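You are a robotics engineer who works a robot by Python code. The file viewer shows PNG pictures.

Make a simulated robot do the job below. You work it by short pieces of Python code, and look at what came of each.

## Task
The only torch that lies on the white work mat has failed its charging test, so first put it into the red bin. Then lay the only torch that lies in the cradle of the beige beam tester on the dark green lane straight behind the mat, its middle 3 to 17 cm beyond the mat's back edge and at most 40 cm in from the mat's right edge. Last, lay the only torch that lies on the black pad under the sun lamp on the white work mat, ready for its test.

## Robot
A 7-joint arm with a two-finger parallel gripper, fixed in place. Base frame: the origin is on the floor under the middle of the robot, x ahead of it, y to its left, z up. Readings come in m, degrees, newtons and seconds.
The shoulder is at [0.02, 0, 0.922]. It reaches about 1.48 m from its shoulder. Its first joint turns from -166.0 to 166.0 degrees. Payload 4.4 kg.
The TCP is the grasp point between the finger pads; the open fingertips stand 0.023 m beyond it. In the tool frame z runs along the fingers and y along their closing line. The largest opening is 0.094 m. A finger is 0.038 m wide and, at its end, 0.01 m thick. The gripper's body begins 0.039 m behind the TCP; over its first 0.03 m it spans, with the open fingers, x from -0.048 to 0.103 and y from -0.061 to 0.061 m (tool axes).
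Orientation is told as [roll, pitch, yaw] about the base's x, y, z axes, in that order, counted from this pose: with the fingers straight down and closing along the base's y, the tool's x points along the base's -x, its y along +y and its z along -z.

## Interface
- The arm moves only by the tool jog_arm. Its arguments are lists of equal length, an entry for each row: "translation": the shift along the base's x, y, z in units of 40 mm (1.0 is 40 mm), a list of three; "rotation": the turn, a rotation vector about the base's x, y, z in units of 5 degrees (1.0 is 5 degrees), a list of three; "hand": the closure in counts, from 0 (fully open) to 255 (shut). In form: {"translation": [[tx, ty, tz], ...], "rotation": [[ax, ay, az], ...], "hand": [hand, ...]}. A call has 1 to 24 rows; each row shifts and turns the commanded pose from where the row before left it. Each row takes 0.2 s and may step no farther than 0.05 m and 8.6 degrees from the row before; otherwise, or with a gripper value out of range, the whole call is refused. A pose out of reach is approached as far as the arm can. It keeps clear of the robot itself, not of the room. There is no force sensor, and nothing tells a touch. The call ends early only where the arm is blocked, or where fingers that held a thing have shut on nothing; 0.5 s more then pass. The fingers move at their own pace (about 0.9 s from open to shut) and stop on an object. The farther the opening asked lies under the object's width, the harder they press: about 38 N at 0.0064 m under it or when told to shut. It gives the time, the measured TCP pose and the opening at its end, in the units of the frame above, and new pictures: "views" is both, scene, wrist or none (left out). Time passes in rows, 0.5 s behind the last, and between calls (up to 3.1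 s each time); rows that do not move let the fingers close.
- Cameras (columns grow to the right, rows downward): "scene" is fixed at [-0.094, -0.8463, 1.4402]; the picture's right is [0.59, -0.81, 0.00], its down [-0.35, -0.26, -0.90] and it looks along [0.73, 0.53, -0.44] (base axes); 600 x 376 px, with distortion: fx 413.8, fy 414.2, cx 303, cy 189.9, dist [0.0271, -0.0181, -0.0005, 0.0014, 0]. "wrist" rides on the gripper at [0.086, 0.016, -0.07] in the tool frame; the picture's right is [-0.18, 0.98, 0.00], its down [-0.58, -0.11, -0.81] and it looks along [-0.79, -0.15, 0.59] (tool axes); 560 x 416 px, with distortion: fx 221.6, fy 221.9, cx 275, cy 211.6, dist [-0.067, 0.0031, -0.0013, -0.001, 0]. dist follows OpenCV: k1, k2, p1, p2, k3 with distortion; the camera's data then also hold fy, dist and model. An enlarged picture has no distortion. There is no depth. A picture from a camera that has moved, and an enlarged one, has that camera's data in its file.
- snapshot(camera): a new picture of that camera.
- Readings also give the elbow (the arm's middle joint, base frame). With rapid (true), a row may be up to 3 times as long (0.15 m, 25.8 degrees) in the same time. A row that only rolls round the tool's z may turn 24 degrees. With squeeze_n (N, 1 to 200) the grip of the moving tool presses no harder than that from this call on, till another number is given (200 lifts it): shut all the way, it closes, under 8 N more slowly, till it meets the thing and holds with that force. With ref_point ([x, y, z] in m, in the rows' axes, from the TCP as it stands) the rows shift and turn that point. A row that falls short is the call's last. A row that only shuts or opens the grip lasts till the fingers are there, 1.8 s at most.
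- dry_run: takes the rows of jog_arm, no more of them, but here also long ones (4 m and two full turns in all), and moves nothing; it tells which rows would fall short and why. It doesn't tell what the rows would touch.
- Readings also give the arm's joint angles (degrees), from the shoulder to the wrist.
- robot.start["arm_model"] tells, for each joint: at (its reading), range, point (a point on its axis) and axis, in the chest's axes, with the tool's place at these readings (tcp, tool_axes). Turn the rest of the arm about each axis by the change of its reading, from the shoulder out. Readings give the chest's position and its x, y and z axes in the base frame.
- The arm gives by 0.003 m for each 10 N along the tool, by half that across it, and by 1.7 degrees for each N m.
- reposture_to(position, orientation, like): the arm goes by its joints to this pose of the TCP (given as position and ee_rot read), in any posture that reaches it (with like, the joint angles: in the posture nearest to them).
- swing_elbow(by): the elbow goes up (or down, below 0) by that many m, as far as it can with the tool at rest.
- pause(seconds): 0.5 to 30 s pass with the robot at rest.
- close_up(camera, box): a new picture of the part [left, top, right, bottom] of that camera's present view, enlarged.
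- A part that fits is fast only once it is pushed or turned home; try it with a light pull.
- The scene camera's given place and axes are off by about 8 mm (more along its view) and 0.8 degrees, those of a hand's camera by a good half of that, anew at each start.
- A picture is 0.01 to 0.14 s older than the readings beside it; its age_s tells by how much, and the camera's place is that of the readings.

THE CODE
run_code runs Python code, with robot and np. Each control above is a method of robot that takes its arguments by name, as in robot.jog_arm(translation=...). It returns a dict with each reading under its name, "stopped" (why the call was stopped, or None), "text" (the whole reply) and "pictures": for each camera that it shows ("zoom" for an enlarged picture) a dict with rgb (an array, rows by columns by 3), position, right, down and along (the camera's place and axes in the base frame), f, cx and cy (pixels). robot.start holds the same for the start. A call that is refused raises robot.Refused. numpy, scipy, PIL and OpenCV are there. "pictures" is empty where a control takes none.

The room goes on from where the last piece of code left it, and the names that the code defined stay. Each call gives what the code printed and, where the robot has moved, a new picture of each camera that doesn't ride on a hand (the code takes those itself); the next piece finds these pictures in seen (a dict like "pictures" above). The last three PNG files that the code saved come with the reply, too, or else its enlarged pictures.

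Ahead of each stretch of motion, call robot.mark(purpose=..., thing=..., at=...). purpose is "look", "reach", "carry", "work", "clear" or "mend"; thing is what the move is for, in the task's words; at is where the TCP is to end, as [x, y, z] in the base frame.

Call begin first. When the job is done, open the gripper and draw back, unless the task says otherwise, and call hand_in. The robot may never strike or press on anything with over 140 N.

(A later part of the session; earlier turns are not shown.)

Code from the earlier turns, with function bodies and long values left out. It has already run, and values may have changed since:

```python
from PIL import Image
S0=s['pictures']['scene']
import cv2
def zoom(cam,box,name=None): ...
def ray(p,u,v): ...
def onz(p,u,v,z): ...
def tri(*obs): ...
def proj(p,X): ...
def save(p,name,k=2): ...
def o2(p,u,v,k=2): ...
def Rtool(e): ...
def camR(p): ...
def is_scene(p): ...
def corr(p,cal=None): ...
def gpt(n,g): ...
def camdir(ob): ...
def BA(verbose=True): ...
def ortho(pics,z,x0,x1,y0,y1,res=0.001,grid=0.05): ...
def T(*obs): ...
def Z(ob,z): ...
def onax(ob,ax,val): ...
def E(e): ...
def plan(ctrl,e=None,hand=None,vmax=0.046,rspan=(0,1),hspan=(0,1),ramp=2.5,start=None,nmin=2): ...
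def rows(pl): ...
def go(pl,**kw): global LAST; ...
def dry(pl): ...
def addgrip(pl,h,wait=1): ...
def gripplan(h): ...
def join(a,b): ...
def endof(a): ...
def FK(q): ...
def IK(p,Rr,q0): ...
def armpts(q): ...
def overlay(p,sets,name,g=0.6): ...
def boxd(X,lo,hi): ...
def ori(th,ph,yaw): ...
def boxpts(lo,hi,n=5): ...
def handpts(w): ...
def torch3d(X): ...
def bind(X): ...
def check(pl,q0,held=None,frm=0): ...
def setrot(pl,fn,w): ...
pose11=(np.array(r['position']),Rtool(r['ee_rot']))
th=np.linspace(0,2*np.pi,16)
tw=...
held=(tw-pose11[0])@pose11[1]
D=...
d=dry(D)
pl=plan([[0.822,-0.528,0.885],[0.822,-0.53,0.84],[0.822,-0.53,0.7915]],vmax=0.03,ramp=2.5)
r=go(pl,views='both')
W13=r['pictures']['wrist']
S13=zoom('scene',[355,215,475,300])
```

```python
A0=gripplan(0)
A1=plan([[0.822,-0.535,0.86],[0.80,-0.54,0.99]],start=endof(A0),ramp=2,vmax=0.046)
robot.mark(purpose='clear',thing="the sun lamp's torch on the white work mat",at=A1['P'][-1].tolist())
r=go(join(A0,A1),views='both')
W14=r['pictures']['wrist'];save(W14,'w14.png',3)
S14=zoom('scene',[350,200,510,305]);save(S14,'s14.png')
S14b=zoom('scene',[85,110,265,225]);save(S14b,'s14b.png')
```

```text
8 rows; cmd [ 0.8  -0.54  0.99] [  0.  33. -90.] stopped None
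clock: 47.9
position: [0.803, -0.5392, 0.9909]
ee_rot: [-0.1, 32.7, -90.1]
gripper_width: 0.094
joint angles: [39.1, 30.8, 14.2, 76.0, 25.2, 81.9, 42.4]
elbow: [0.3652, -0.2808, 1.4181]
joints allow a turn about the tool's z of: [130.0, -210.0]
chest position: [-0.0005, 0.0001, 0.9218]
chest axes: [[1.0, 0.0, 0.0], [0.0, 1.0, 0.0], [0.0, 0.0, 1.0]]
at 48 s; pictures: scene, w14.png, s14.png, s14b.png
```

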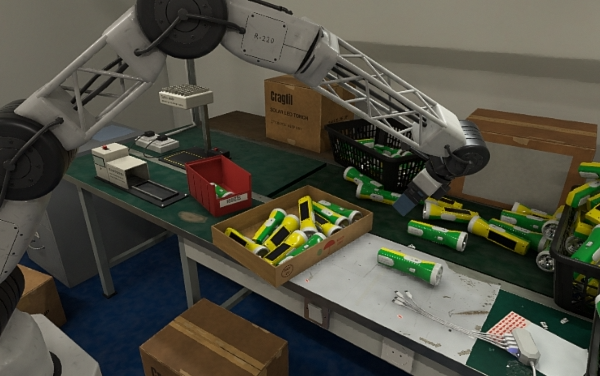

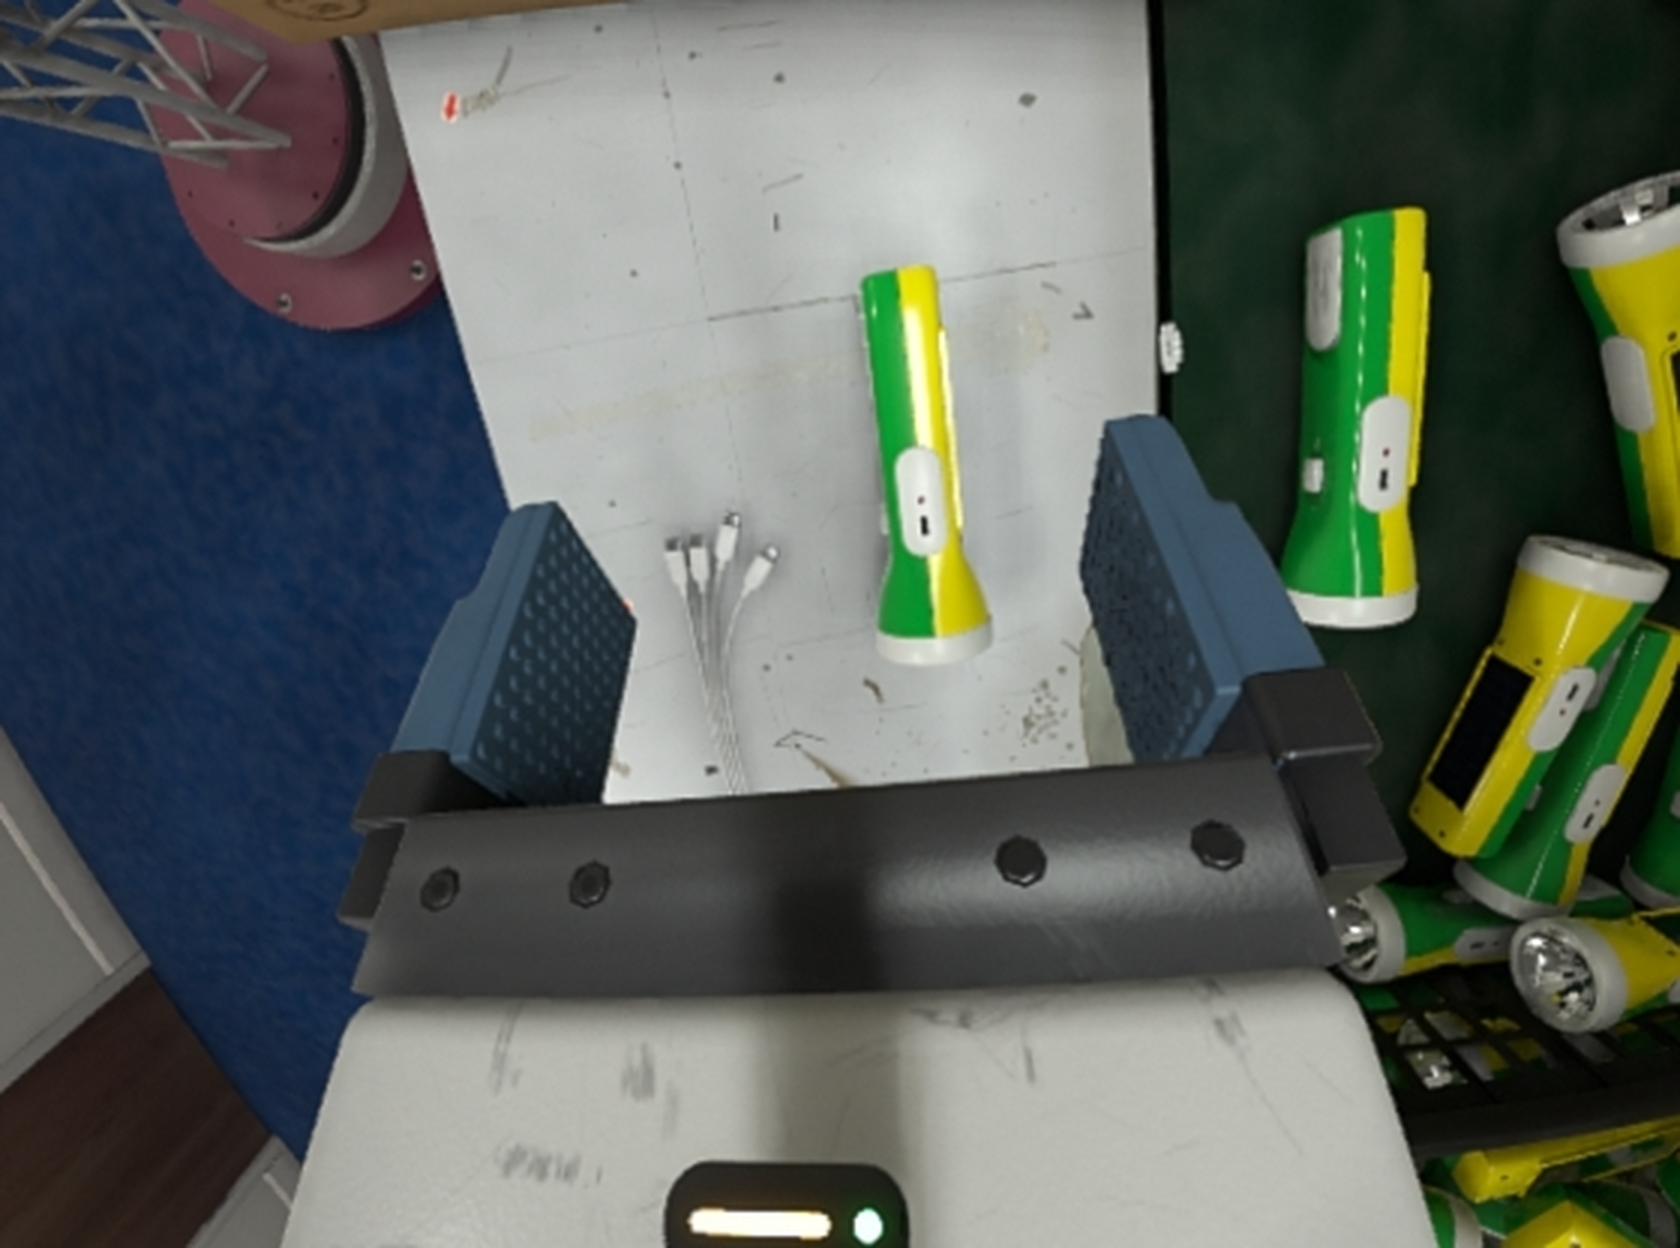

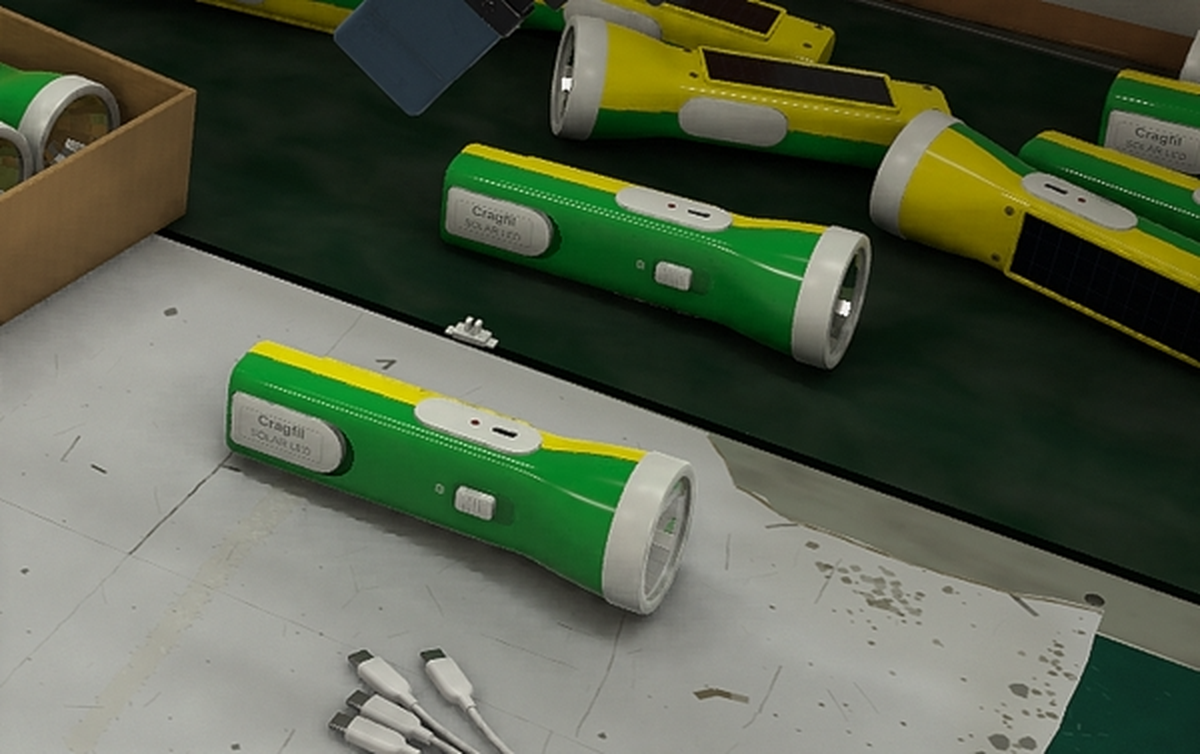

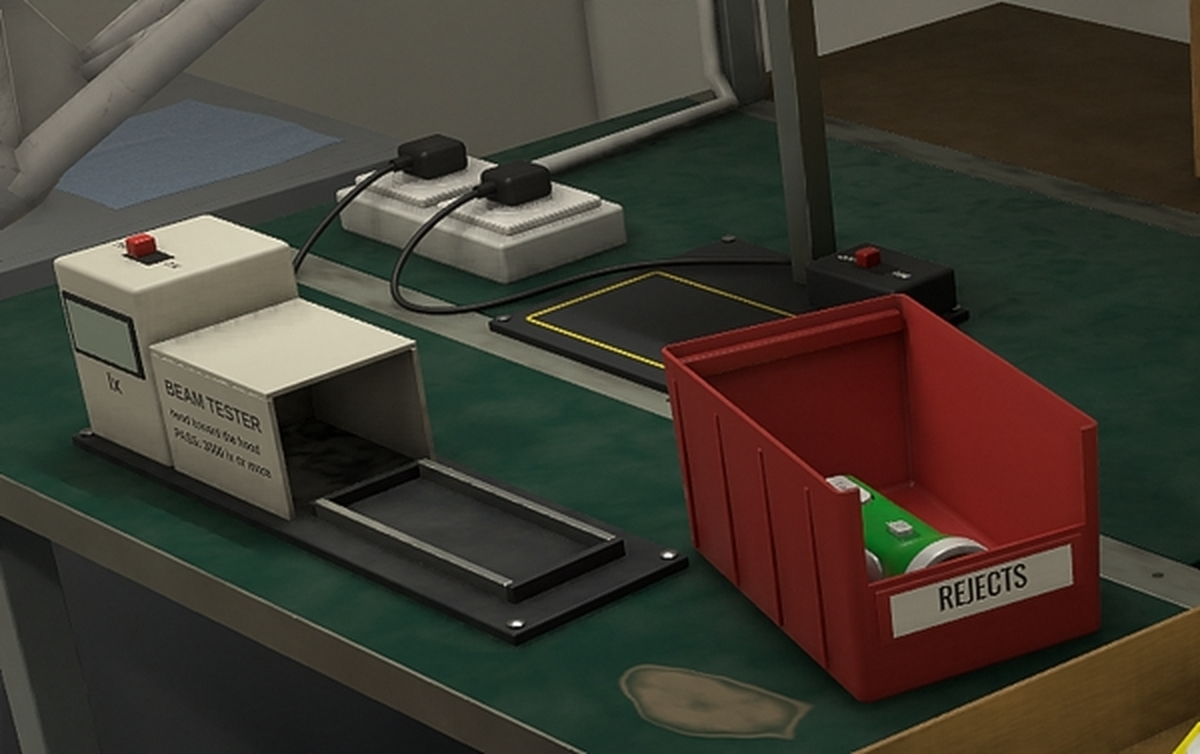

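```python
a,e=T(o2(S14,671,205),o2(W14,1386,453,3));m=a+[0,0.008,0]
print('lane torch middle',m,e,'beyond back edge',m[0]-0.939,'in from right edge',m[1]+0.767)
print('mat torch',*T(o2(S14,475,422),o2(W14,921,500,3)))
Sn=robot.snapshot(camera='scene')['pictures']['scene']
df=np.abs(cv2.GaussianBlur(Sn['rgb'],(3,3),0).astype(int)-cv2.GaussianBlur(S0['rgb'],(3,3),0)).max(2)
Image.fromarray(np.clip(df*4,0,255).astype(np.uint8)).resize((1200,752)).save('df.png')
```

```text
lane torch middle [ 1.0201 -0.5493  0.7977] [0.0008, 0.0008] beyond back edge 0.081101182788064 in from right edge 0.21765694717244377
mat torch [ 0.8213 -0.5529  0.7977] [0.0004, 0.0004]
at 48 s; pictures: df.png
```

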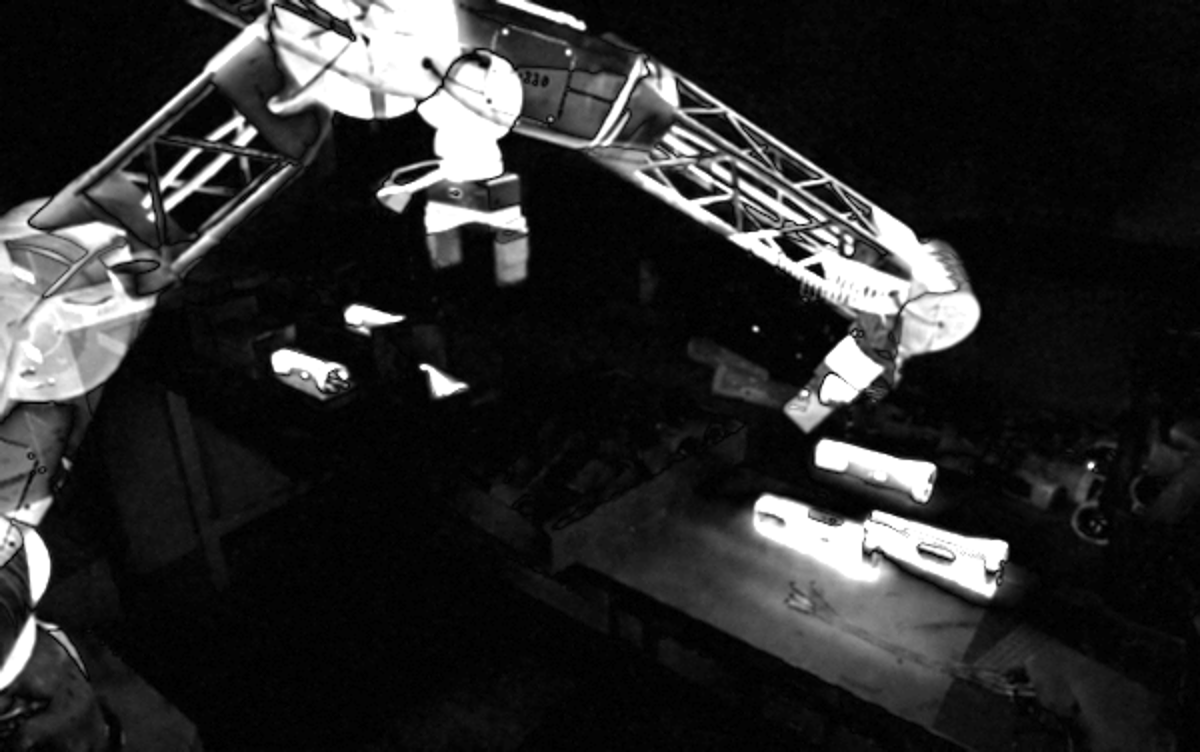

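Request:
hand_in()

```text
Handed in.
```

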